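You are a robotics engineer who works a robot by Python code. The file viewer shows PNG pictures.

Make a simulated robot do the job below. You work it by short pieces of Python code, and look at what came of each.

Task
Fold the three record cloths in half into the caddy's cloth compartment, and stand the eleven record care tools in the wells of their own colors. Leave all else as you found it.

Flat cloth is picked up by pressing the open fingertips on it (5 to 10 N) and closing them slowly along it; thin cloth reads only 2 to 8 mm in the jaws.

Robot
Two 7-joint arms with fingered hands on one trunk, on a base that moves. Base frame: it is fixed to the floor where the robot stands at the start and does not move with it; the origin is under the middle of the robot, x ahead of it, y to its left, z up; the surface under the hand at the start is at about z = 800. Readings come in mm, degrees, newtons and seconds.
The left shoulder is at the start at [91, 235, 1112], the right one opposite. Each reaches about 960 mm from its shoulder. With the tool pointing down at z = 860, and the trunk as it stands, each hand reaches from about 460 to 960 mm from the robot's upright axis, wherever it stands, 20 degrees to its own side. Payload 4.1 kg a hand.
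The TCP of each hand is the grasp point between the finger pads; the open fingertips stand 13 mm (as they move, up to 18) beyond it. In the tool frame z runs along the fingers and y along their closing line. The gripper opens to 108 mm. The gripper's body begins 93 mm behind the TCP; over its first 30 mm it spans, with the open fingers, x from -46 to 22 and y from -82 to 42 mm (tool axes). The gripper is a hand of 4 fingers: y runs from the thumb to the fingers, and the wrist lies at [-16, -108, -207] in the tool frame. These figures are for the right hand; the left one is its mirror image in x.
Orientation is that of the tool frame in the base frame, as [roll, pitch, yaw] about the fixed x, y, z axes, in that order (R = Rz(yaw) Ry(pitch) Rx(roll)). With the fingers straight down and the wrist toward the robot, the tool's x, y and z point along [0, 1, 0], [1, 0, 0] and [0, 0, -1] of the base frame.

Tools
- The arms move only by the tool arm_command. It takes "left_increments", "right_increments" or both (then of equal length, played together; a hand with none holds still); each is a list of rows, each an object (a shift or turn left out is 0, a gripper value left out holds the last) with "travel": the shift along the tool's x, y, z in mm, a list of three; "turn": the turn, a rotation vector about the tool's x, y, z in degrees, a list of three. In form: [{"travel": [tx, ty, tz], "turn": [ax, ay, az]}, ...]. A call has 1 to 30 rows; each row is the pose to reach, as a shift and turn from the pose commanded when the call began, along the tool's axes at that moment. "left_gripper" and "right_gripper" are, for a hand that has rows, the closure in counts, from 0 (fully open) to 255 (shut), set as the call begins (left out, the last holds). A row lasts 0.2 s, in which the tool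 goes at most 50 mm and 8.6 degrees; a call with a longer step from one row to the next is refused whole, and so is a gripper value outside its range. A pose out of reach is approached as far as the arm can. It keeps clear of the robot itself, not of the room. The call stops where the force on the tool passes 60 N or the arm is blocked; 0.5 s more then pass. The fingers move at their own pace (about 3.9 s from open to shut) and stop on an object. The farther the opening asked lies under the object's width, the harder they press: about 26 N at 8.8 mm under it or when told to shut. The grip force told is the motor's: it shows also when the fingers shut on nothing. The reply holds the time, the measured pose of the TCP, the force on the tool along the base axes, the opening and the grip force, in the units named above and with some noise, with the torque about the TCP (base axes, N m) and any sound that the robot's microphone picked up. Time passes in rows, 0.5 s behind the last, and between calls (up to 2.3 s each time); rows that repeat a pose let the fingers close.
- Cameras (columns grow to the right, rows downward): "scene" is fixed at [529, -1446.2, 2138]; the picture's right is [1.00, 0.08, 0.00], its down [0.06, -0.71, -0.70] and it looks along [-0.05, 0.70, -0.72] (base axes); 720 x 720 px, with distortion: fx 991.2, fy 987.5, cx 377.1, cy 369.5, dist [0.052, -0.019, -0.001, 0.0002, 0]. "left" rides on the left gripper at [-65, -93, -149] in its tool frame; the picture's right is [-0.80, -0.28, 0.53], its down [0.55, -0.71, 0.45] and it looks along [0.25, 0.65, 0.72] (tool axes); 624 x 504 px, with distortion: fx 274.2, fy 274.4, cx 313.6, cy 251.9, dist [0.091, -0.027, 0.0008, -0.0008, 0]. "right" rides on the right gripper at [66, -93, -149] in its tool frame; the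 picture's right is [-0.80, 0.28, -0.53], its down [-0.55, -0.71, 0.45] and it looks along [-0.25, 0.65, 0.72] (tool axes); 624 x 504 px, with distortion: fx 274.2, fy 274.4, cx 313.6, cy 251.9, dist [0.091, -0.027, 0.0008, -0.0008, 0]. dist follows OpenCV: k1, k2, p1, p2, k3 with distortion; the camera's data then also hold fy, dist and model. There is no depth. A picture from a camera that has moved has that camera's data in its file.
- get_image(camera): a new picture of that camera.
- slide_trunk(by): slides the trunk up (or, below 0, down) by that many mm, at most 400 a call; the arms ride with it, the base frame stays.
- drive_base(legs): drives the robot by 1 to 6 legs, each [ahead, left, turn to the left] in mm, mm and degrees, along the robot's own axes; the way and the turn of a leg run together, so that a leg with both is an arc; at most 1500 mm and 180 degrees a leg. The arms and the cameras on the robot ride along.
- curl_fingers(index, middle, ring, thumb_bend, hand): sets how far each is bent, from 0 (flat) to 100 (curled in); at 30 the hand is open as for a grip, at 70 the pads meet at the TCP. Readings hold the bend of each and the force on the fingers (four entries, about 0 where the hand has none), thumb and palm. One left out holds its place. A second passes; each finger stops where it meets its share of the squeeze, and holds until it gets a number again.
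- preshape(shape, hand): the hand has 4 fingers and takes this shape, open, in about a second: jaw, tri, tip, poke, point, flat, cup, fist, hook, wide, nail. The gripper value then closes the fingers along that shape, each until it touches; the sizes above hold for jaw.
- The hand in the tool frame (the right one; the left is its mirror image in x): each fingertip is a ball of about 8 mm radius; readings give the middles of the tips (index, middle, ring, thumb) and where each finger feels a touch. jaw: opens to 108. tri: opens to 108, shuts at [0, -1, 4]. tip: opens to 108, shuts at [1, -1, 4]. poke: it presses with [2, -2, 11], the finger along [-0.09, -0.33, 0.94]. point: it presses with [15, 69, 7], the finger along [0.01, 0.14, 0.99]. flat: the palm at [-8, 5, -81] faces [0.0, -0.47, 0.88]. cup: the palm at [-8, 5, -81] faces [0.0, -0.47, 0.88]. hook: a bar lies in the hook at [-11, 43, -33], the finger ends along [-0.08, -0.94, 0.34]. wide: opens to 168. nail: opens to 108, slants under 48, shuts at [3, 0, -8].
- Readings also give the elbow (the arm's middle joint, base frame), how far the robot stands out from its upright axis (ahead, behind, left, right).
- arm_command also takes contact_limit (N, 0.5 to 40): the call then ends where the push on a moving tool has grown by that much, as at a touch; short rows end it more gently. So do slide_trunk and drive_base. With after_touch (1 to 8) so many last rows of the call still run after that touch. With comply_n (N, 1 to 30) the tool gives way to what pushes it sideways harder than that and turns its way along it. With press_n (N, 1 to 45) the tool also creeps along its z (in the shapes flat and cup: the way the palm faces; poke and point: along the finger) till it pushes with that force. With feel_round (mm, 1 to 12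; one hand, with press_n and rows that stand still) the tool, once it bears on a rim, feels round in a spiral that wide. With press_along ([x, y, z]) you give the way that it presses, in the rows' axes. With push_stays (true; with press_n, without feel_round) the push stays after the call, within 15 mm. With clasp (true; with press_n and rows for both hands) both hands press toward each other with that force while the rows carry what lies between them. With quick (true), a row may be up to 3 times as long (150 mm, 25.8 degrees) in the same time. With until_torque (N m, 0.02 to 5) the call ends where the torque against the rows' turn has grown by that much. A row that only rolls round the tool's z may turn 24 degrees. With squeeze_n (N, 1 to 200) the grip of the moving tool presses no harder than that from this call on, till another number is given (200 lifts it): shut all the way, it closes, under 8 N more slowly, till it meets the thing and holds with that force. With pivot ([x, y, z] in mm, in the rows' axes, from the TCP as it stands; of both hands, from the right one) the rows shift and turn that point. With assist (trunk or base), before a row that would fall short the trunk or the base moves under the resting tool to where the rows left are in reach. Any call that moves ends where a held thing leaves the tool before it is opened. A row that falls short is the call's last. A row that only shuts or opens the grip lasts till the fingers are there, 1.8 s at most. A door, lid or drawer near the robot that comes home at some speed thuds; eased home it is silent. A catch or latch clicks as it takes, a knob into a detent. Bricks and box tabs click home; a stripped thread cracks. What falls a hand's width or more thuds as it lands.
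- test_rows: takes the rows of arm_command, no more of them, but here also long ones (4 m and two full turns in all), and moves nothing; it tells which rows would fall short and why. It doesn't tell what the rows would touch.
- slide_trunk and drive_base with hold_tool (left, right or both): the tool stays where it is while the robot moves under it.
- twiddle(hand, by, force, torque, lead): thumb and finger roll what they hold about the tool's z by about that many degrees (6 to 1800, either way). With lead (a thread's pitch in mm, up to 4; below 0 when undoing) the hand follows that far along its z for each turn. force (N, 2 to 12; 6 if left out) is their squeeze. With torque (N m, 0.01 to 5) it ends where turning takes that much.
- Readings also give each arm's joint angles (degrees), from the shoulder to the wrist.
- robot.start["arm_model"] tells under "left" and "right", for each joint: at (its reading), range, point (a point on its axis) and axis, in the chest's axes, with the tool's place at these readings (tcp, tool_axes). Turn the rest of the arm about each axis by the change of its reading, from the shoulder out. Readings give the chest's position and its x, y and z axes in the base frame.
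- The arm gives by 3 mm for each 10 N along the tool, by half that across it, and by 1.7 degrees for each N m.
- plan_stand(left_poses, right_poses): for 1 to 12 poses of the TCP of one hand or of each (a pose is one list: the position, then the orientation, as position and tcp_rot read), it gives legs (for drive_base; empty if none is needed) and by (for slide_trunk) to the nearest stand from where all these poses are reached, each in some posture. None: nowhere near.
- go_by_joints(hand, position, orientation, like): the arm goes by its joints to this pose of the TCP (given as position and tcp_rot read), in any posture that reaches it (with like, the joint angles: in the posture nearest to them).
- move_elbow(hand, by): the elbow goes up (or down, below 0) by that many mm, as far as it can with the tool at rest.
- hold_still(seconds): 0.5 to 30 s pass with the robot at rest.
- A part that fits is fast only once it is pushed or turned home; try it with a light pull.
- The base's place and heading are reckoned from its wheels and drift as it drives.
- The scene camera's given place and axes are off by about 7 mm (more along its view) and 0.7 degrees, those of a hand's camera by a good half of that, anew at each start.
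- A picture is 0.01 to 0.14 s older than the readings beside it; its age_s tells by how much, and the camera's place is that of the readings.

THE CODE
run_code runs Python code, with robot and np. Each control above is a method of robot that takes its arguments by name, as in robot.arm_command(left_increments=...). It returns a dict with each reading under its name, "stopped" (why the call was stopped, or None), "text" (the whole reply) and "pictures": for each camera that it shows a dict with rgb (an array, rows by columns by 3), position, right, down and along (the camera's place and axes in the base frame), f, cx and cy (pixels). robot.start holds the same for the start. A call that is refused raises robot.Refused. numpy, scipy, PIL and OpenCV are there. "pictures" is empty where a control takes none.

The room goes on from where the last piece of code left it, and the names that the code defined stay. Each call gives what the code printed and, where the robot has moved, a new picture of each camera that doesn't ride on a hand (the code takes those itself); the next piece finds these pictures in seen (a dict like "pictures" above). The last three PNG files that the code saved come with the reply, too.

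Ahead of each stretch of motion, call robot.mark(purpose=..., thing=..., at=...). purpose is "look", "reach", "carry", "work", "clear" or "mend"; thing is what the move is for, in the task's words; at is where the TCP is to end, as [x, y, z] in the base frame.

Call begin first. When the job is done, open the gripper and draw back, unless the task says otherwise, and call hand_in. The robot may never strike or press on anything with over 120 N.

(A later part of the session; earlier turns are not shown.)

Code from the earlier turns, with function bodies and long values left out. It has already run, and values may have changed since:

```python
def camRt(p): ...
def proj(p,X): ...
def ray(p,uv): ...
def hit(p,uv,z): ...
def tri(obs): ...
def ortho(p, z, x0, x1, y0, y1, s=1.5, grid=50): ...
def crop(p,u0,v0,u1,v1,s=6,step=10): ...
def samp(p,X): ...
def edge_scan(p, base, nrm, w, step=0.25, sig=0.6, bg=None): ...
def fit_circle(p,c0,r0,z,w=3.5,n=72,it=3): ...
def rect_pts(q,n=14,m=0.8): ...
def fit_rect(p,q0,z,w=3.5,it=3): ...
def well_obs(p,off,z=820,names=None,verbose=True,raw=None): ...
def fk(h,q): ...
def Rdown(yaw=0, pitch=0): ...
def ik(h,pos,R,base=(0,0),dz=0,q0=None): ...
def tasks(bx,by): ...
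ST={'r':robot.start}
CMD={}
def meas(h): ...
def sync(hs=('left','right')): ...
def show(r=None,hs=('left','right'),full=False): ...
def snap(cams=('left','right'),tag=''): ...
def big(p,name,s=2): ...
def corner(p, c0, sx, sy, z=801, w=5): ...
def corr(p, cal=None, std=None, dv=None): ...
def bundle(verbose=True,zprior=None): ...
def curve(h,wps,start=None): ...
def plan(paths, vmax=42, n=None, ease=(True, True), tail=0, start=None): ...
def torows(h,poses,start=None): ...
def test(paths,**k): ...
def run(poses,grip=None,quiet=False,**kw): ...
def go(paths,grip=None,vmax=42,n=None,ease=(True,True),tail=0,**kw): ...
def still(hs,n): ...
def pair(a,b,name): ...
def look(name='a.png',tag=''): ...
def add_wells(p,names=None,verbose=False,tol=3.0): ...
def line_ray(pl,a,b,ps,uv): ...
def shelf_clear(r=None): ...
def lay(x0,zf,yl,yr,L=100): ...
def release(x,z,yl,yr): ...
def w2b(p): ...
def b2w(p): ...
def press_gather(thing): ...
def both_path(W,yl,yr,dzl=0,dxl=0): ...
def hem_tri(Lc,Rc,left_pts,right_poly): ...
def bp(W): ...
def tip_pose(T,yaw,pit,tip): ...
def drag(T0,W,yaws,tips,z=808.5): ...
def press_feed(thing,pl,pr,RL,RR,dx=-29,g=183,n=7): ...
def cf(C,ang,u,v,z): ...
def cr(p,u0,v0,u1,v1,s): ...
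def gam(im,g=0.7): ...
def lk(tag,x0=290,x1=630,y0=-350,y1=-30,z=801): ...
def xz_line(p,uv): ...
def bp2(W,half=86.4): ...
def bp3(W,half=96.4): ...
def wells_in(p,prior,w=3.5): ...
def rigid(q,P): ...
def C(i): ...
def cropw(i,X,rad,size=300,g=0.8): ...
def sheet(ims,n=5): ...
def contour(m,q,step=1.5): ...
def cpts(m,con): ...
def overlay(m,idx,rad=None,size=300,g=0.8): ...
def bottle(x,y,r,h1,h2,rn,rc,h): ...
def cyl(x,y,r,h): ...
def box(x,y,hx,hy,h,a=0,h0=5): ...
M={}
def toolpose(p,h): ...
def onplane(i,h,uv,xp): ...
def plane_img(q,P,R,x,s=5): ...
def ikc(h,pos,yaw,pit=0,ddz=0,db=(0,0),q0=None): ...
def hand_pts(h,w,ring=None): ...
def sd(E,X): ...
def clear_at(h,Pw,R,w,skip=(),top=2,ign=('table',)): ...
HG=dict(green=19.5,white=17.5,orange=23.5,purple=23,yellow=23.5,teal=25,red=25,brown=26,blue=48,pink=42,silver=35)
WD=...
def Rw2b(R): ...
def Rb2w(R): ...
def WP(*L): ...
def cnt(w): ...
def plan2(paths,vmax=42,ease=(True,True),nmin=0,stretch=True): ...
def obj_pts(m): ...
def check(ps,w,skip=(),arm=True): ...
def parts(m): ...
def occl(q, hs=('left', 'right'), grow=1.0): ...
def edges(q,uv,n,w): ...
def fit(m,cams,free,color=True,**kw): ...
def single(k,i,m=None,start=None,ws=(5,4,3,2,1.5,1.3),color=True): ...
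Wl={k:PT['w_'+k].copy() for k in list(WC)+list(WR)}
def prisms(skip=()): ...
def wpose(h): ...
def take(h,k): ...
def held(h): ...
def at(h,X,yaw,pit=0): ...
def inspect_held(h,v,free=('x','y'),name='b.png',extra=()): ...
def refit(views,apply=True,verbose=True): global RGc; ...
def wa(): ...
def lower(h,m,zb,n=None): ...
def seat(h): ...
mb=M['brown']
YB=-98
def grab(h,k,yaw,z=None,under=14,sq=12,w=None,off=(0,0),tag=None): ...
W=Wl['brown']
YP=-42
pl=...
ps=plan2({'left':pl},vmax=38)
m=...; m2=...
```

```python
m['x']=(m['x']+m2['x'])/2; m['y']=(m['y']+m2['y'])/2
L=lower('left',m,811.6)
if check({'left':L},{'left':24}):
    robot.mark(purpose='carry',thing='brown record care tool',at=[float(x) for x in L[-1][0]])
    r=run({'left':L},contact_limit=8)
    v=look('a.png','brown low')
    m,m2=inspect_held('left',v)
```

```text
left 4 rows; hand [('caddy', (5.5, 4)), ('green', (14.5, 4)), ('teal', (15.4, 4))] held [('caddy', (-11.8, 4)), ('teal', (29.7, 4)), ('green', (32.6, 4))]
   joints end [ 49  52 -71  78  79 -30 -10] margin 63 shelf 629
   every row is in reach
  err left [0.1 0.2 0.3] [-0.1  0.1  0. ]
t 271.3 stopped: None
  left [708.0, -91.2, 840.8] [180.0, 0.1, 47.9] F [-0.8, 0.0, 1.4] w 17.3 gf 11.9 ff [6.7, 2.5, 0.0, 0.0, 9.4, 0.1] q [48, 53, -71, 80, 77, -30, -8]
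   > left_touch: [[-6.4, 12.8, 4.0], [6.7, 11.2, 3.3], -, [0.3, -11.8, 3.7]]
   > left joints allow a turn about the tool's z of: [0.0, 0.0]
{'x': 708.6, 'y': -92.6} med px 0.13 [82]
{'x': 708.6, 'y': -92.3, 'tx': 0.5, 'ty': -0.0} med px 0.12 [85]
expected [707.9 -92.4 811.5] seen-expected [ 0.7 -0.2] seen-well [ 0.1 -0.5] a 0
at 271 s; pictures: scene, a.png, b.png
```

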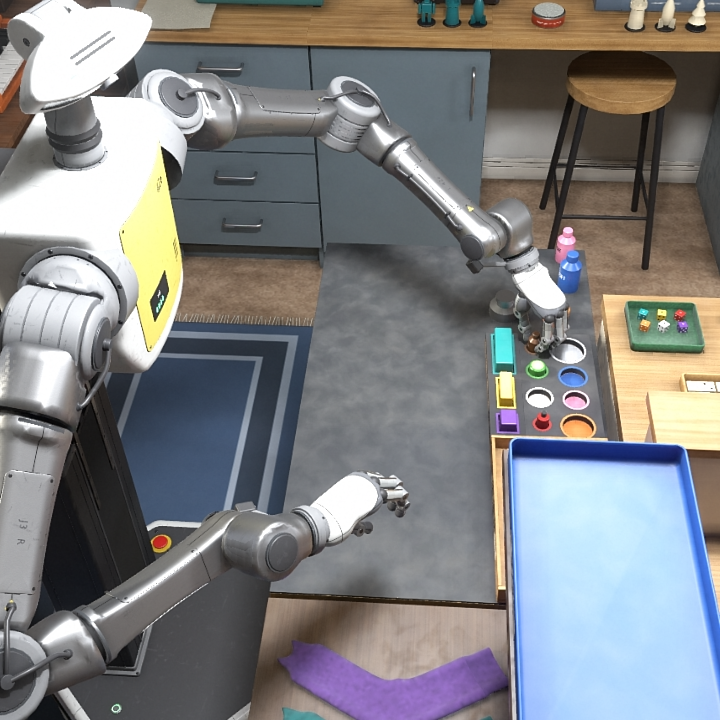

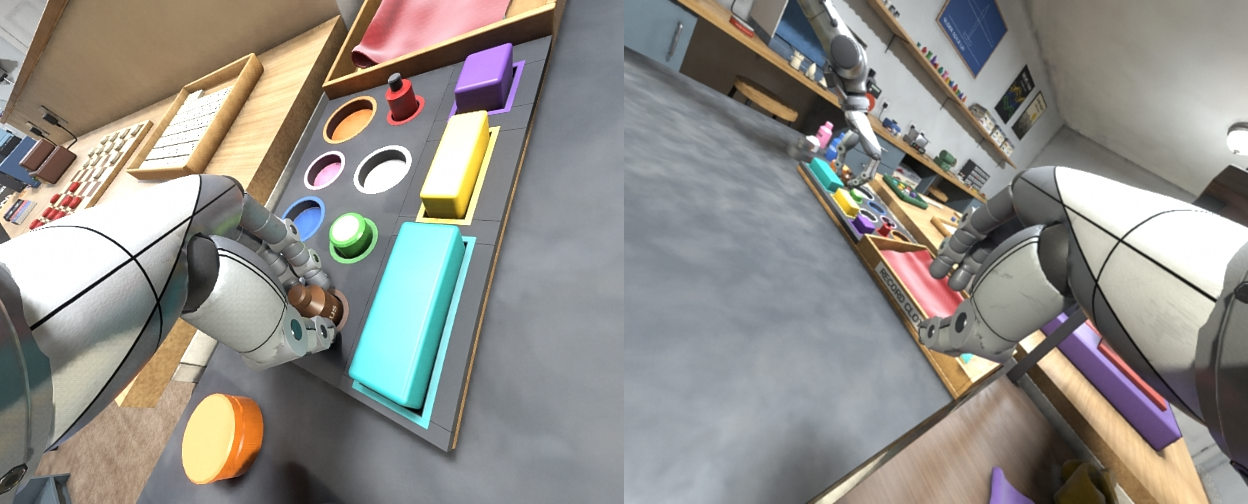

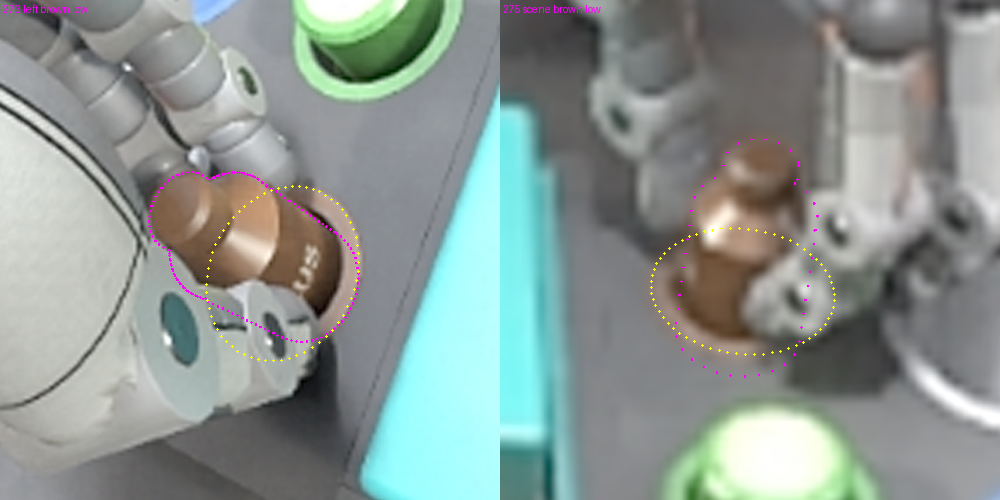

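```python
robot.mark(purpose='clear',thing='brown record care tool',at=[float(x) for x in CMD['left'][0]])
r=run(still(('left',),1),grip={'left':cnt(35)}); seat('left')
cp=np.array(ST['r']['chest position']); print(cp)
q0=np.array(ST['r']['left_joint angles'])
def opts(k,gone=(),yaws=range(-60,91,15),dzs=(0,-100)):
    m=M[k]; z=804+HG[k]
    print(k,'pick / place')
    for yaw in yaws:
        c=clear_at('left',(m['x'],m['y'],z),Rdown(yaw),WD[k]+16,(k,)+tuple(gone),1)
        mg=[]
        for dz in dzs:
            q,e,mm,P=ikc('left',(m['x'],m['y'],z),yaw,0,dz,q0=q0); mg.append(int(mm-5*e))
        W=Wl[k]; c2=clear_at('left',(W[0],W[1],z+12),Rdown(yaw),WD[k]+10,(k,),1,ign=('table','caddy'))
        mg2=[]
        for dz in dzs:
            q,e,mm,P=ikc('left',(W[0],W[1],z+12),yaw,0,dz,q0=q0); mg2.append(int(mm-5*e))
        print('  ',yaw,c,mg,'|',c2,mg2)
opts('white')
```

```text
err left [0.2 0.3 0.3] [-0. -0.  0.]
t 272.6 stopped: None
  left [708.1, -91.1, 840.8] [180.0, 0.0, 47.9] F [-0.8, -0.1, 1.1] w 33.5 gf 0.1 ff [0.0, 0.1, 0.0, 0.1, 0.0, 0.0] q [48, 53, -71, 80, 77, -30, -8]
   > left_mean force: [-0.83, -0.1, 1.29]
   > right_mean force: [1.21, -1.22, 0.51]
   > left joints allow a turn about the tool's z of: [0.0, 0.0]
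[  11.5 -390.6 1333. ]
white pick / place
   -60 [(-15.8, 'blue')] [-179, -42] | [(5.9, 'red')] [62, 58]
   -45 [(-26.6, 'blue')] [-76, 38] | [(15.9, 'red')] [64, 53]
   -30 [(-24.0, 'blue')] [26, 56] | [(11.3, 'yellow')] [60, 50]
   -15 [(-16.3, 'blue')] [49, 66] | [(7.1, 'yellow')] [57, 48]
   0 [(-15.3, 'blue')] [57, 69] | [(5.1, 'yellow')] [55, 46]
   15 [(-5.0, 'blue')] [58, 67] | [(5.3, 'yellow')] [46, 36]
   30 [(1.4, 'pink')] [58, 58] | [(7.9, 'yellow')] [37, 30]
   45 [(2.4, 'pink')] [57, 49] | [(-0.8, 'green')] [28, 23]
   60 [(10.3, 'pink')] [52, 41] | [(-4.1, 'green')] [24, 21]
   75 [(15.5, 'pink')] [46, 34] | [(-2.2, 'green')] [21, 20]
   90 [(24.6, 'pink')] [33, 29] | [(-0.5, 'green')] [18, 17]
at 273 s; pictures: scene
```

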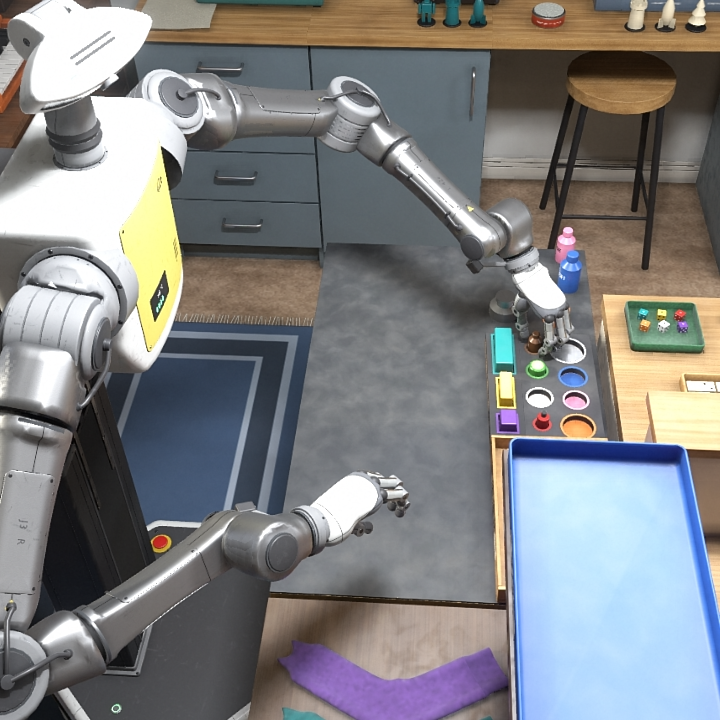

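```python
import copy
Msave=copy.deepcopy(M)
def sim(order):
    global M
    for k in order:
        opts(k,yaws=range(-45,76,15)); M[k].update(x=Wl[k][0],y=Wl[k][1],z=810.5)
    for k in M: M[k].update(Msave[k])
sim(['orange','white','pink','blue','silver'])
```

```text
orange pick / place
   -45 [(9.1, 'caddy')] [34, 58] | [(-7.7, 'sidewall')] [50, 59]
   -30 [(16.4, 'caddy')] [52, 69] | [(-1.7, 'sidewall')] [49, 57]
   -15 [(22.1, 'desk')] [60, 66] | [(7.3, 'sidewall')] [47, 54]
   0 [(23.9, 'desk')] [63, 64] | [(4.6, 'red')] [44, 50]
   15 [(27.4, 'desk')] [63, 59] | [(6.6, 'red')] [42, 41]
   30 [(17.1, 'blue')] [60, 49] | [(12.0, 'sidewall')] [38, 33]
   45 [(9.9, 'blue')] [51, 40] | [(3.7, 'sidewall')] [34, 27]
   60 [(11.8, 'blue')] [44, 32] | [(-3.1, 'sidewall')] [27, 25]
   75 [(9.3, 'caddy')] [38, 27] | [(-7.8, 'sidewall')] [-39, 23]
white pick / place
   -45 [(-26.6, 'blue')] [-76, 38] | [(10.3, 'orange')] [64, 53]
   -30 [(-24.0, 'blue')] [26, 56] | [(11.3, 'yellow')] [60, 50]
   -15 [(-16.3, 'blue')] [49, 66] | [(7.1, 'yellow')] [57, 48]
   0 [(-15.3, 'blue')] [57, 69] | [(5.1, 'yellow')] [55, 46]
   15 [(-5.0, 'blue')] [58, 67] | [(5.3, 'yellow')] [46, 36]
   30 [(1.4, 'pink')] [58, 58] | [(7.9, 'yellow')] [37, 30]
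   45 [(2.4, 'pink')] [57, 49] | [(-0.8, 'green')] [28, 23]
   60 [(10.3, 'pink')] [52, 41] | [(-4.1, 'green')] [24, 21]
   75 [(15.5, 'pink')] [46, 34] | [(-2.2, 'green')] [21, 20]
pink pick / place
   -45 [(26.1, 'blue')] [-364, -241] | [(12.0, 'orange')] [58, 66]
   -30 [(37.3, 'blue')] [-262, -134] | [(18.1, 'orange')] [57, 63]
   -15 [(48.5, 'blue')] [-165, -32] | [(17.1, 'white')] [54, 60]
   0 [(57.7, 'blue')] [-82, 36] | [(15.3, 'white')] [51, 51]
   15 [(62.0, 'blue')] [-21, 47] | [(16.2, 'white')] [49, 42]
   30 [(52.2, 'blue')] [9, 49] | [(19.6, 'white')] [43, 34]
   45 [(42.3, 'blue')] [6, 47] | [(21.3, 'orange')] [37, 27]
   60 [(33.2, 'blue')] [-31, 41] | [(15.0, 'orange')] [32, 24]
   75 [(26.0, 'blue')] [-97, 27] | [(10.7, 'orange')] [31, 23]
blue pick / place
   -45 [(31.8, 'desk')] [-181, -57] | [(5.2, 'pink')] [60, 68]
   -30 [(30.6, 'desk')] [-78, 35] | [(14.6, 'pink')] [63, 62]
   -15 [(31.7, 'desk')] [16, 52] | [(23.6, 'green')] [60, 60]
   0 [(30.8, 'desk')] [43, 60] | [(23.3, 'green')] [57, 53]
   15 [(33.1, 'desk')] [47, 63] | [(25.6, 'green')] [54, 45]
   30 [(38.2, 'desk')] [47, 60] | [(28.1, 'pink')] [45, 36]
   45 [(44.9, 'desk')] [44, 51] | [(19.0, 'pink')] [37, 28]
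   60 [(52.4, 'desk')] [36, 43] | [(10.2, 'pink')] [32, 25]
   75 [(60.0, 'desk')] [13, 38] | [(2.4, 'pink')] [29, 23]
silver pick / place
   -45 [(30.9, 'caddy')] [66, 54] | [(6.3, 'blue')] [55, 69]
   -30 [(37.2, 'caddy')] [58, 47] | [(18.0, 'blue')] [64, 64]
   -15 [(45.3, 'caddy')] [56, 44] | [(12.5, 'brown')] [65, 61]
   0 [(53.9, 'caddy')] [54, 42] | [(9.9, 'brown')] [62, 58]
   15 [(57.9, 'caddy')] [53, 41] | [(11.6, 'brown')] [58, 49]
   30 [(49.3, 'caddy')] [51, 41] | [(17.0, 'brown')] [50, 40]
   45 [(41.8, 'caddy')] [40, 32] | [(24.5, 'brown')] [42, 32]
   60 [(35.7, 'caddy')] [31, 26] | [(16.2, 'blue')] [35, 26]
   75 [(31.5, 'caddy')] [25, 22] | [(8.1, 'blue')] [31, 24]
at 273 s; pictures: none, as the robot has not moved
```

```python
mo=M['orange']; YO=10
pl=WP((708,-91.5,876,-42),(718,-70,902,-30),(745,-10,900,0),(mo['x'],mo['y'],878,YO))
ps=plan2({'left':pl},vmax=36)
if check(ps,{'left':45}) and check({'left':ps['left']},{'left':65},skip=('brown','teal','green'),arm=False):
    robot.mark(purpose='reach',thing='orange record care tool',at=[float(x) for x in ps['left'][-1][0]])
    r=run(ps,grip={'left':cnt(65)})
    v=look('a.png','orange hover')
    fit(mo,[occl(C(v['left']['i'])),C(v['scene']['i'])],['x','y'],ws=(4,3,2,1.5,1.3))
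    sheet(overlay(mo,[v['left']['i'],v['scene']['i']],size=400),2).save('b.png')
```

```text
left 12 rows; hand [('brown', (10.3, 1)), ('caddy', (11.1, 1)), ('teal', (12.3, 1)), ('green', (15.9, 1))] held []
   joints end [ 42  50 -57  74  36 -47  55] margin 58 shelf 627
   every row is in reach
left 12 rows; hand [('caddy', (11.1, 1)), ('table', (34.1, 1)), ('orange', (39.3, 12)), ('blue', (40.4, 12))] held []
   every row is in reach
  err left [-0.7  0.3  0.3] [-0.1  0.2  0.1]
t 275.6 stopped: None
  left [756.0, 16.0, 878.3] [-179.8, 0.1, 100.0] F [0.0, -0.8, 0.3] w 63.5 gf 0.0 ff [0.0, 0.0, 0.0, 0.1, 0.0, 0.0] q [42, 52, -58, 76, 36, -47, 57]
   > left joints allow a turn about the tool's z of: [30.0, -90.0]
{'x': 756.3, 'y': 14.3} med px 0.11 [135, 60]
at 276 s; pictures: scene, a.png, b.png
```

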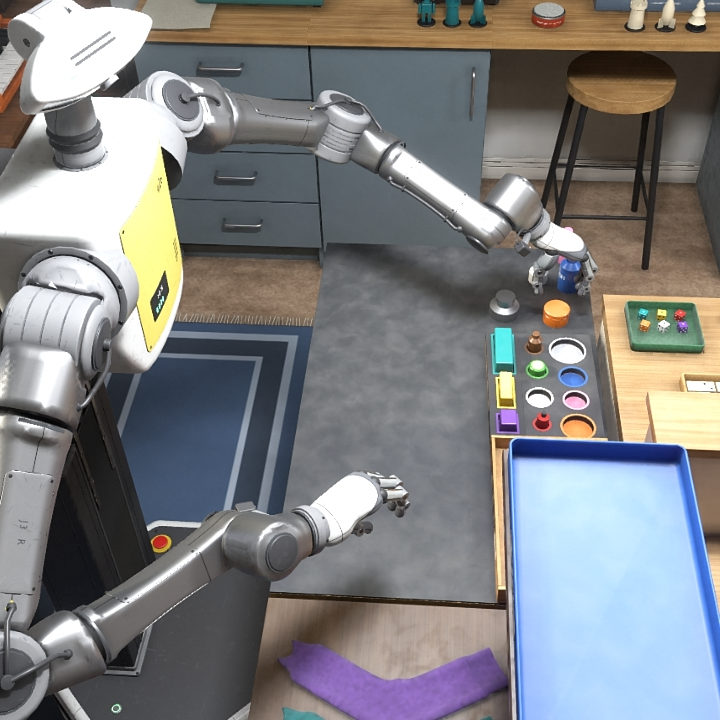

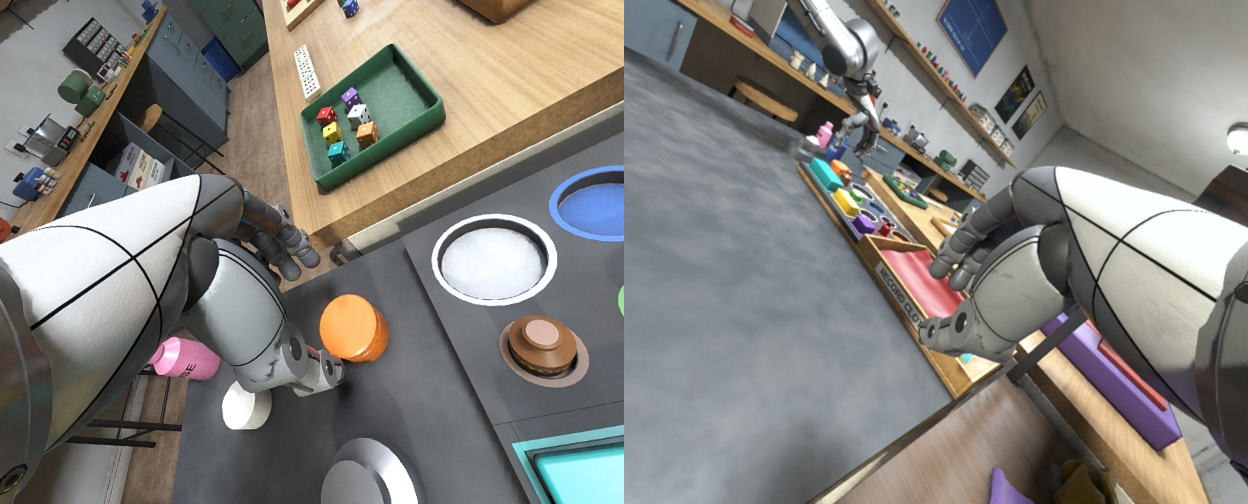

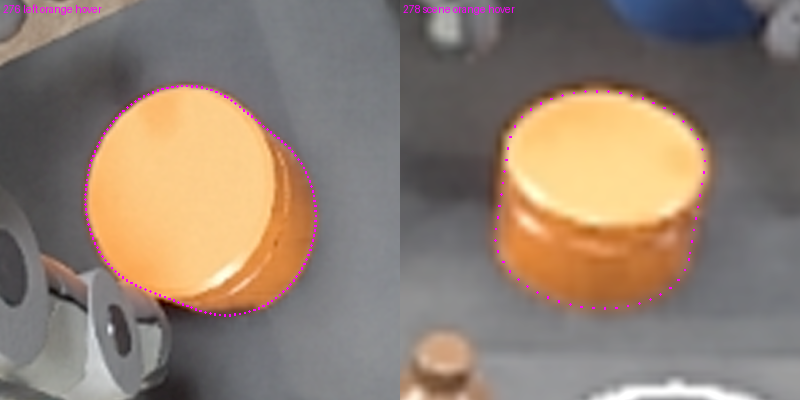

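```python
v=grab('left','orange',YO,off=(0,-1))
```

```text
left 5 rows; hand [('orange', (6.9, 4)), ('table', (15.5, 5)), ('desk', (25.9, 5)), ('silver', (28.8, 4))] held []
   joints end [ 42  46 -60  66  34 -41  56] margin 64 shelf 645
   every row is in reach
  err left [-0.3  0.2  0.2] [-0.1  0.2  0. ]
t 278.7 stopped: None
  left [757.0, 14.3, 827.7] [-179.8, 0.1, 99.9] F [0.9, -0.6, 1.1] w 42.9 gf 11.8 ff [6.2, 3.8, 0.1, 0.0, 10.0, 0.1] q [40, 46, -59, 68, 33, -41, 57]
   > left_mean force: [0.98, -0.67, 1.09]
   > left_touch: [[-7.6, 25.4, 4.6], [9.1, 24.9, 3.6], -, [1.7, -23.2, 3.3]]
   > right_mean force: [0.87, -0.97, 0.37]
   > left joints allow a turn about the tool's z of: [20.0, -80.0]
{'x': 758.5, 'y': 14.6} med px 0.11 [106, 60]
{'x': 757.9, 'y': 14.7, 'tx': 0.5, 'ty': 3.0} med px 0.10 [106, 60]
moved 2.3 0.3 tcp [756.7  13.2 827.7]
at 279 s; pictures: scene, a.png, b.png
```

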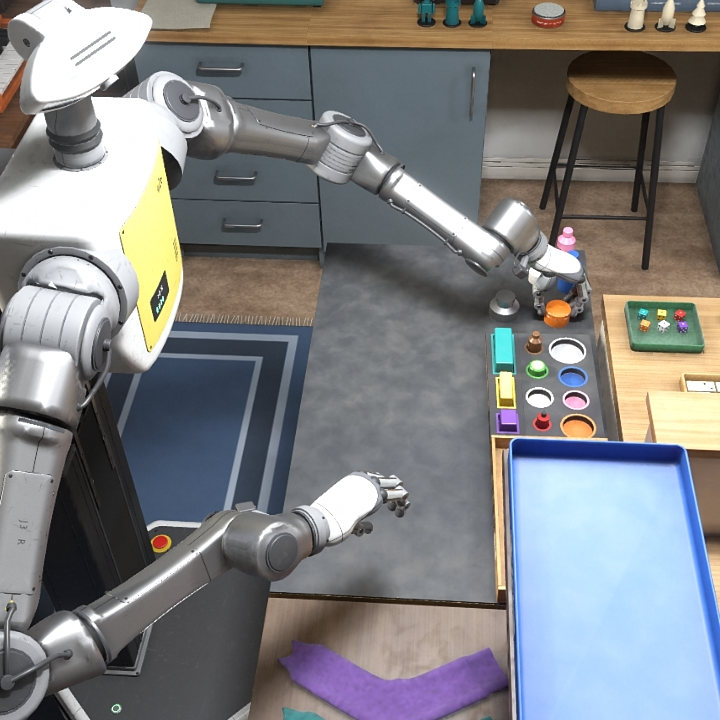

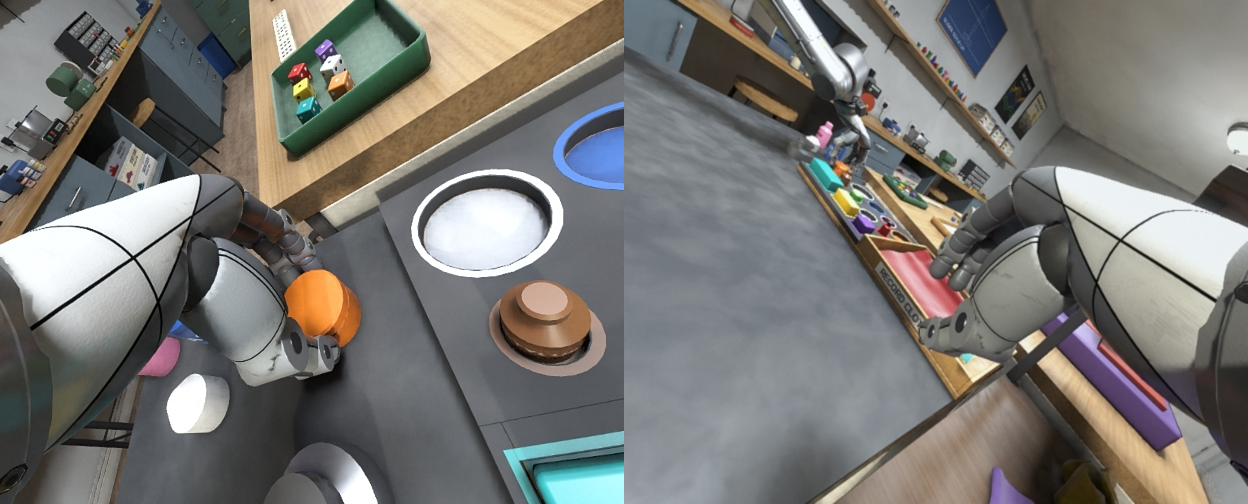

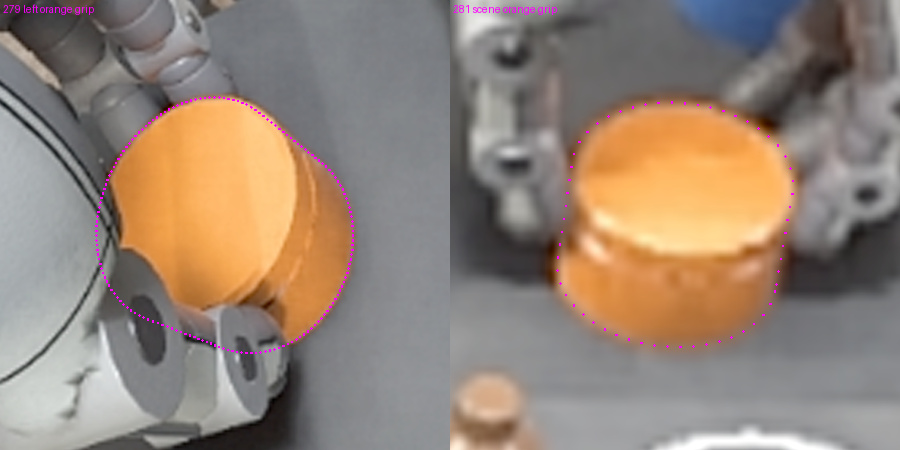

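```python
take('left','orange'); W=Wl['orange']
for yaw in(18,22,26,30): 
    p,R=at('left',(W[0],W[1],812),yaw); print(yaw,clear_at('left',b2w(p),Rdown(yaw),59,('orange',),4,ign=()))
YP=26
pl=[at('left',(mo['x'],mo['y']-1,835),YO),at('left',(765,-40,862),13),at('left',(775,-160,868),20),at('left',(777,-265,858),25),at('left',(W[0],W[1],830),YP)]
ps=plan2({'left':pl},vmax=38)
if check(ps,{'left':49}):
    robot.mark(purpose='carry',thing='orange record care tool',at=[float(x) for x in ps['left'][-1][0]])
    r=run(ps)
    v=look('a.png','orange over well')
    refit([v['scene'],v['left']])
    m,m2=inspect_held('left',v)
```

```text
left orange in hand [ 1.1  2.2 27.7]
18 [(4.7, 'caddy'), (7.0, 'red'), (18.0, 'sidewall'), (21.0, 'comp')]
22 [(4.7, 'caddy'), (9.1, 'red'), (15.3, 'sidewall'), (18.3, 'comp')]
26 [(4.7, 'caddy'), (11.5, 'red'), (12.6, 'sidewall'), (15.6, 'comp')]
30 [(4.7, 'caddy'), (10.1, 'sidewall'), (13.1, 'comp'), (14.0, 'red')]
left 12 rows; hand [('red', (18.6, 12)), ('sidewall', (19.1, 12)), ('table', (21.1, 1)), ('comp', (22.5, 12))] held [('caddy', (6.9, 12)), ('sidewall', (11.7, 12)), ('comp', (14.4, 12))]
   joints end [ 54  17 -66  60  20 -71  88] margin 40 shelf 322
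   every row is in reach
  err left [0.5 0.2 0.1] [ 0.2 -0.  -0.1]
t 282.4 stopped: None
  left [776.1, -287.2, 857.8] [179.9, -0.2, 115.8] F [-1.3, -1.0, -0.1] w 42.9 gf 11.8 ff [6.5, 3.7, 0.1, 0.0, 10.2, 0.0] q [52, 18, -64, 63, 18, -72, 88]
   > left_touch: [[-7.7, 25.1, 4.9], [9.3, 23.9, 3.9], -, [1.4, -24.0, 3.3]]
   > left joints allow a turn about the tool's z of: [70.0, -40.0]
too few wells ['s:white'] [[0.1, 0.0]]
{'x': 778.0, 'y': -287.2} med px 0.11 [72]
{'x': 777.2, 'y': -286.9, 'tx': -0.0, 'ty': 2.9} med px 0.10 [73]
expected [ 777.8 -286.2  830.1] seen-expected [ 0.2 -1. ] seen-well [ 0.7 -0.7] a 0
at 282 s; pictures: scene, a.png, b.png
```

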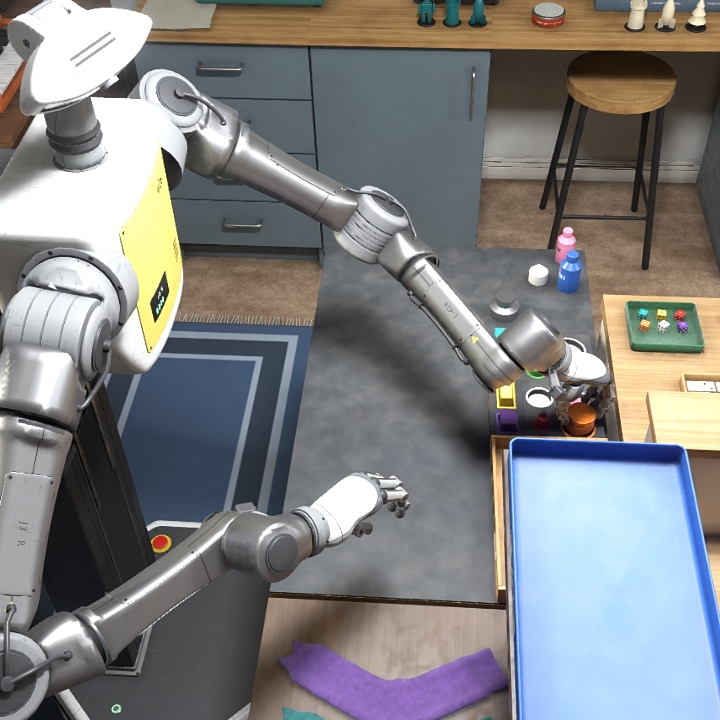

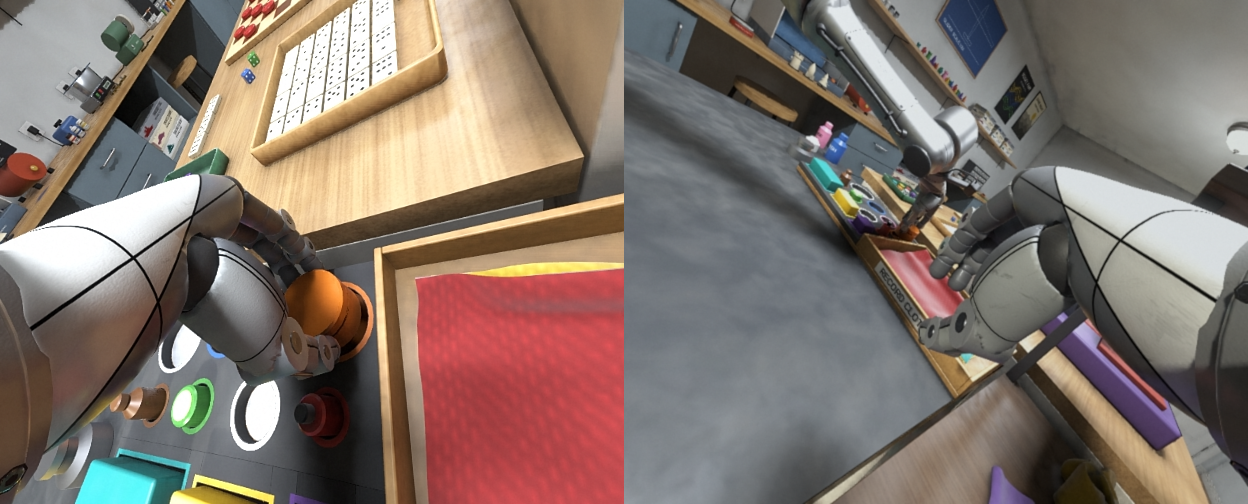

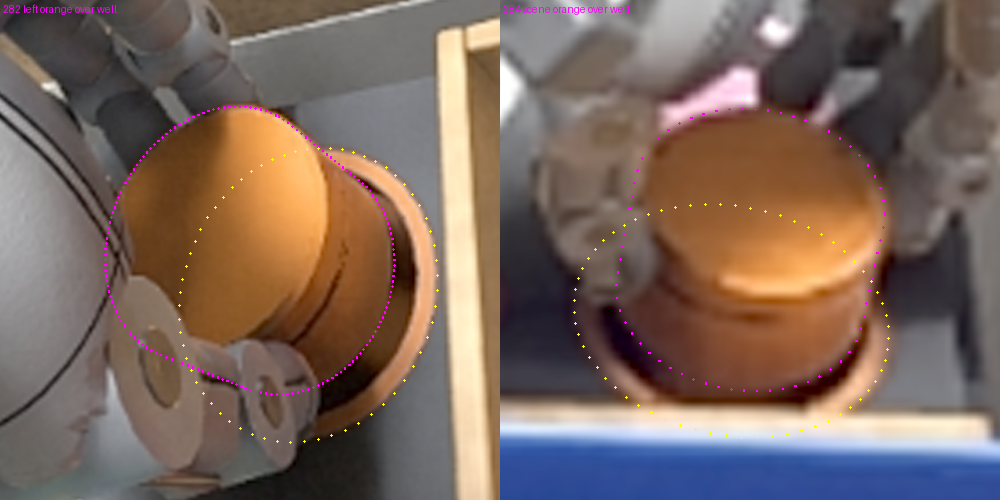

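```python
m['x']=(m['x']+2*m2['x'])/3; m['y']=(m['y']+2*m2['y'])/3
L=lower('left',m,812.4)
robot.mark(purpose='carry',thing='orange record care tool',at=[float(x) for x in L[-1][0]])
r=run({'left':L},contact_limit=8)
v=look('a.png','orange low')
m,m2=inspect_held('left',v)
```

```text
err left [0.6 0.8 0. ] [ 0.2 -0.  -0.1]
t 283.7 stopped: None
  left [776.0, -286.1, 840.0] [179.9, -0.2, 115.8] F [-0.9, 0.0, 0.8] w 42.9 gf 12.2 ff [6.6, 3.7, 0.1, 0.0, 10.1, 0.1] q [52, 16, -65, 60, 17, -70, 88]
   > left_touch: [[-6.9, 25.1, 3.7], [8.5, 24.0, 4.7], -, [2.5, -23.8, 3.3]]
   > left joints allow a turn about the tool's z of: [70.0, -40.0]
{'x': 777.6, 'y': -287.6} med px 0.28 [82]
{'x': 780.2, 'y': -287.7, 'tx': 2.2, 'ty': -7.4} med px 0.19 [84]
expected [ 777.7 -285.1  812.3] seen-expected [-0.1 -2.5] seen-well [ 0.4 -1.1] a 0
at 284 s; pictures: scene, a.png, b.png
```

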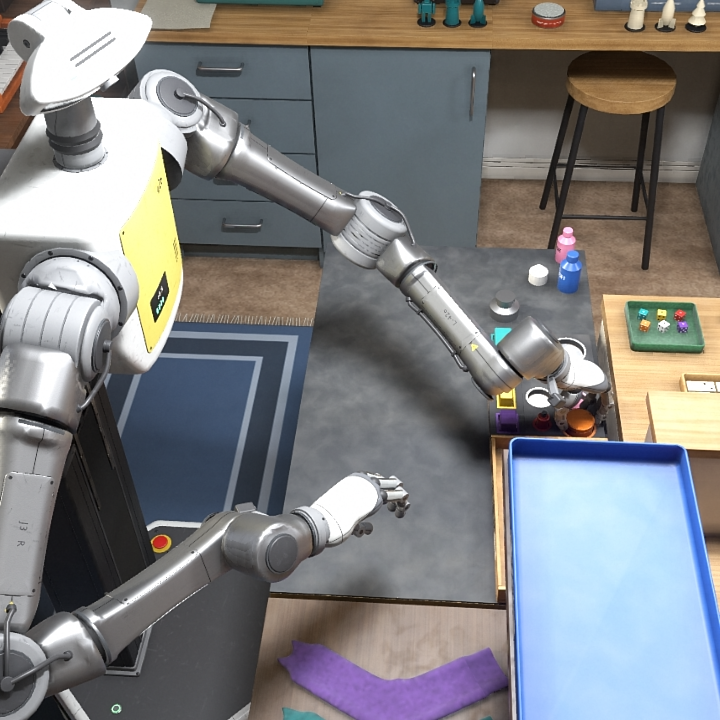

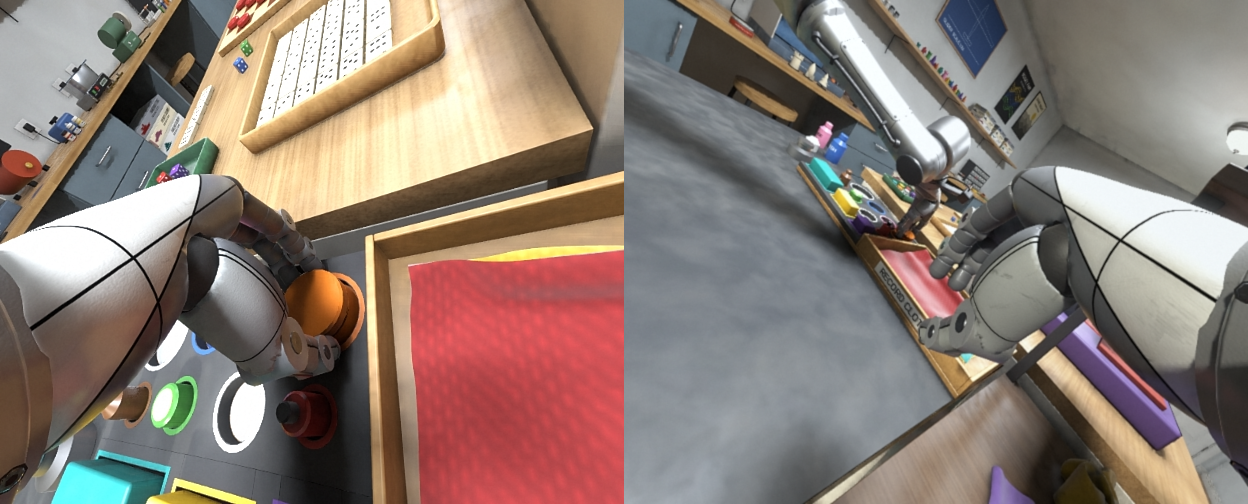

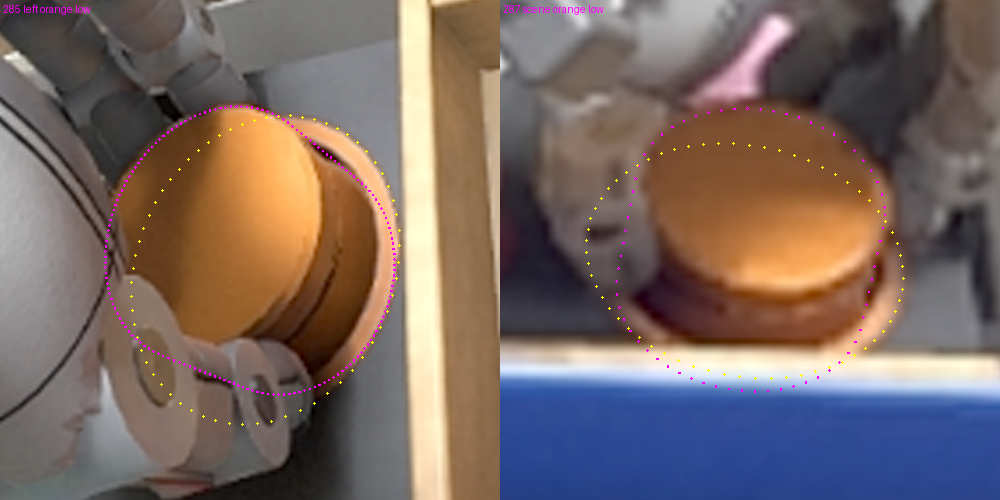

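```python
robot.mark(purpose='clear',thing='orange record care tool',at=[float(x) for x in CMD['left'][0]])
r=run(still(('left',),1),grip={'left':cnt(57)}); seat('left')
mw=M['white']; print(mw); YW=75
pl=WP((775.5,-286,874,26),(765,-240,910,30),(735,-60,928,50),(724,90,925,71),(mw['x'],mw['y'],902,YW))
ps=plan2({'left':pl},vmax=42)
if check(ps,{'left':57}):
    robot.mark(purpose='reach',thing='white record care tool',at=[float(x) for x in ps['left'][-1][0]])
    r=run(ps,grip={'left':cnt(54)})
    v=look('a.png','white hover')
    fit(mw,[occl(C(v['left']['i'])),C(v['scene']['i'])],['x','y'],ws=(4,3,2,1.5,1.3))
    sheet(overlay(mw,[v['left']['i'],v['scene']['i']],size=400),2).save('b.png')
```

```text
err left [0.1 0.9 0. ] [ 0.2 -0.  -0.1]
t 285.1 stopped: None
  left [775.5, -286.0, 840.0] [179.9, -0.2, 115.8] F [-0.6, -0.1, 0.9] w 56.2 gf 0.1 ff [0.0, 0.0, 0.0, 0.0, 0.1, 0.0] q [51, 16, -65, 60, 17, -70, 88]
   > left_mean force: [-0.6, -0.04, 0.68]
   > right_mean force: [1.55, 0.06, -0.07]
   > left joints allow a turn about the tool's z of: [70.0, -40.0]
{'kind': 'rev', 'x': 726.2445889271174, 'y': 134.35669108730087, 'z': 800, 'r': 19.15999314593024, 'h1': 22.71767133667279, 'rt': 4, 'h': 37.19148712976848, 'segs': [('r', 0, 'r', 'h1'), ('r', 'h1', 'rt', 'h')], 'tx': 0.0, 'ty': 0.0}
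left 14 rows; hand [('orange', (3.4, 1)), ('caddy', (10.9, 1)), ('red', (12.5, 1)), ('sidewall', (16.1, 1))] held []
   joints end [ 54  52 -74  66  44 -75 112] margin 31 shelf 322
   every row is in reach
  err left [-0.2  0.1 -0.2] [-0.1 -0.1  0. ]
t 289.1 stopped: None
  left [726.6, 135.6, 901.8] [-179.9, 0.1, 164.9] F [0.3, -0.3, -0.3] w 53.7 gf 0.0 ff [0.0, 0.0, 0.0, 0.0, 0.0, 0.0] q [42, 45, -45, 64, 25, -84, 100]
   > left joints allow a turn about the tool's z of: [120.0, -30.0]
{'x': 726.7, 'y': 134.0} med px 0.10 [160, 64]
at 289 s; pictures: scene, a.png, b.png
```

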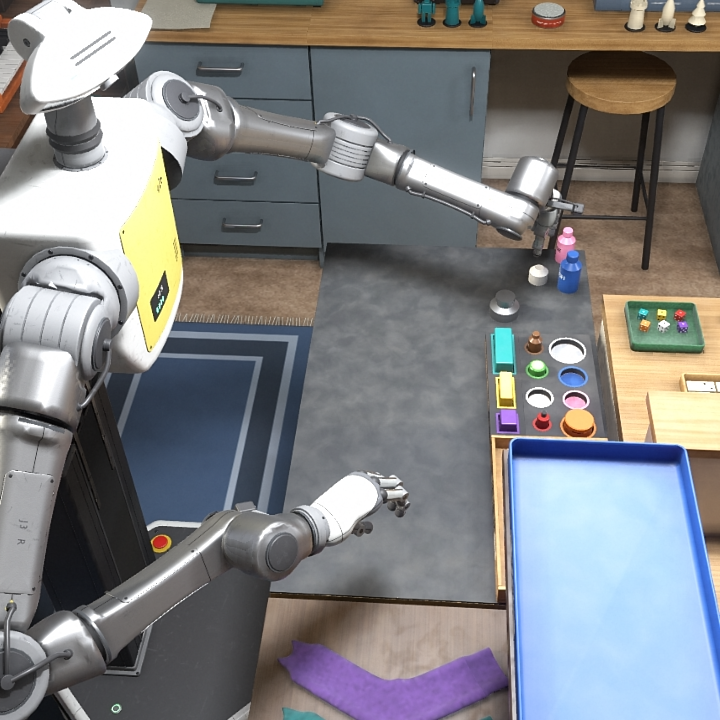

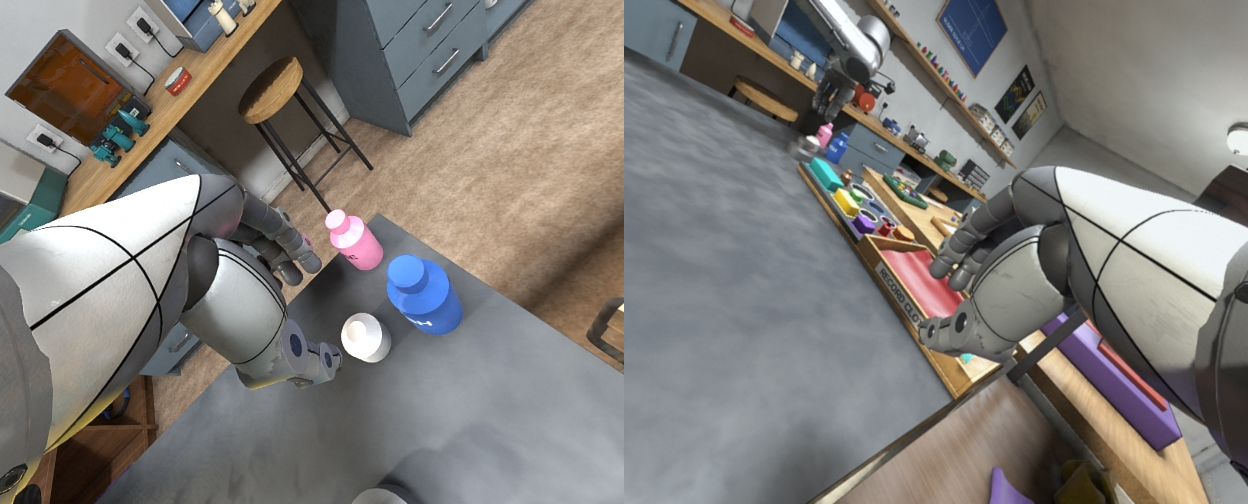

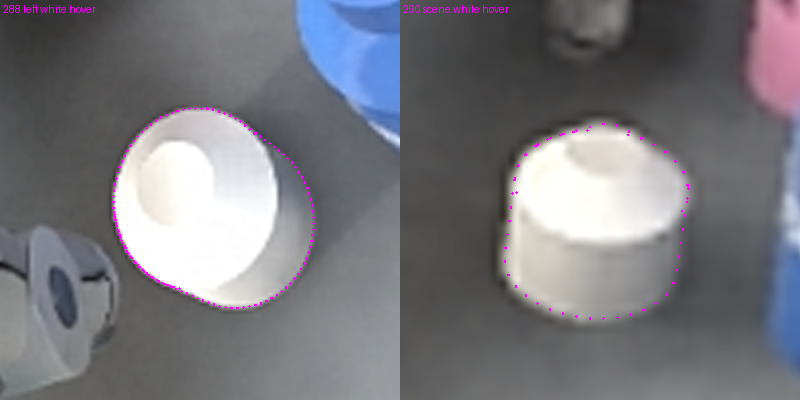

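```python
cams=[occl(C(v['left']['i'])),C(v['scene']['i'])]
t=dict(mw); t.update(rt=10,h=31); fit(t,cams,['x','y','h1','rt','h','r'],ws=(3,2,1.5,1.3))
for k in('pink','blue'): fit(M[k],cams,['x','y'],ws=(3,2,1.5,1.3))
sheet(overlay(t,[v['left']['i'],v['scene']['i']],size=400)+overlay(M['pink'],[v['left']['i']],size=400)+overlay(M['blue'],[v['left']['i']],size=400),4).save('c.png')
print(clear_at('left',(mw['x'],mw['y'],822.5),Rdown(YW),54,('white',),4,ign=()))
```

```text
{'x': 726.7, 'y': 134.1, 'h1': 22.5, 'rt': 10.2, 'h': 31.3, 'r': 19.1} med px 0.10 [159, 64]
{'x': 783.4, 'y': 204.8} med px 0.11 [107, 57]
{'x': 786.4, 'y': 114.7} med px 0.10 [214, 92]
[(10.5, 'table'), (16.0, 'pink'), (37.0, 'blue'), (54.5, 'silver')]
at 289 s; pictures: c.png
```

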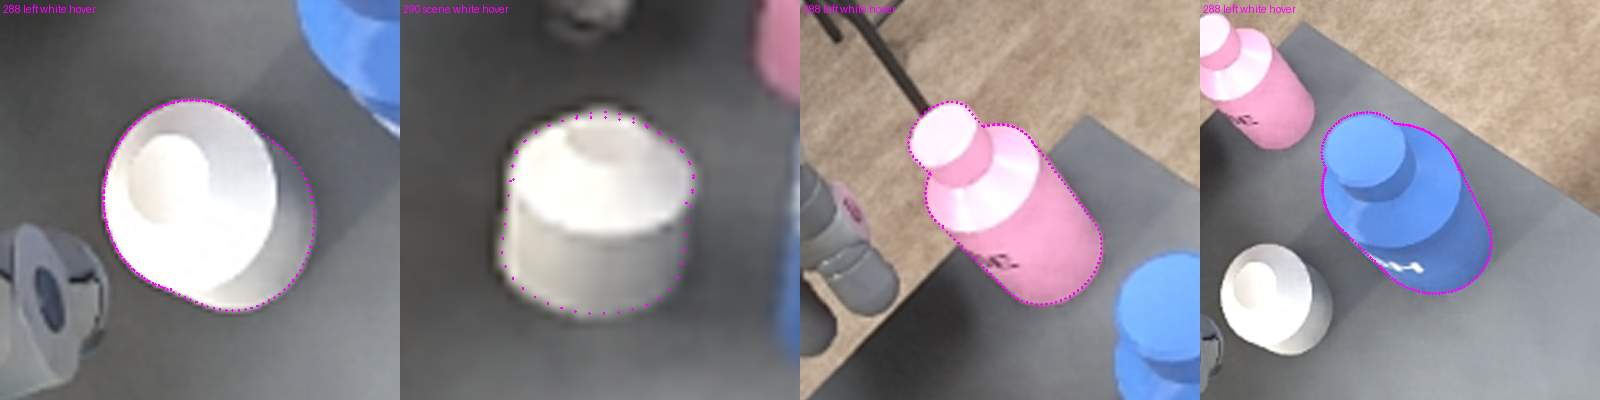

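```python
mw.update(t)
v=grab('left','white',YW,z=822.3)
```

```text
left 6 rows; hand [('white', (7.9, 6)), ('table', (10.3, 6)), ('pink', (15.9, 6)), ('blue', (36.8, 3))] held []
   joints end [ 44  37 -53  46  26 -71 102] margin 33 shelf 666
   every row is in reach
  err left [ 0.1  0.1 -0.3] [-0.1 -0.1  0.2]
t 292.2 stopped: None
  left [727.5, 135.3, 822.0] [-179.9, 0.1, 165.1] F [0.1, -1.0, 0.6] w 31.6 gf 12.5 ff [6.4, 4.3, 0.0, 0.0, 11.2, 0.0] q [42, 37, -48, 49, 22, -72, 101]
   > left_mean force: [0.02, -1.02, 0.62]
   > left_touch: [[-6.3, 19.1, 4.2], [8.1, 18.0, 4.7], -, [2.1, -17.9, 2.9]]
   > right_mean force: [1.23, -1.0, -1.31]
   > left joints allow a turn about the tool's z of: [70.0, -20.0]
{'x': 727.5, 'y': 136.1} med px 0.10 [130, 60]
{'x': 727.4, 'y': 135.9, 'tx': -1.2, 'ty': 0.1} med px 0.11 [129, 56]
moved 0.8 2.0 tcp [726.9 134.1 822. ]
at 292 s; pictures: scene, a.png, b.png
```

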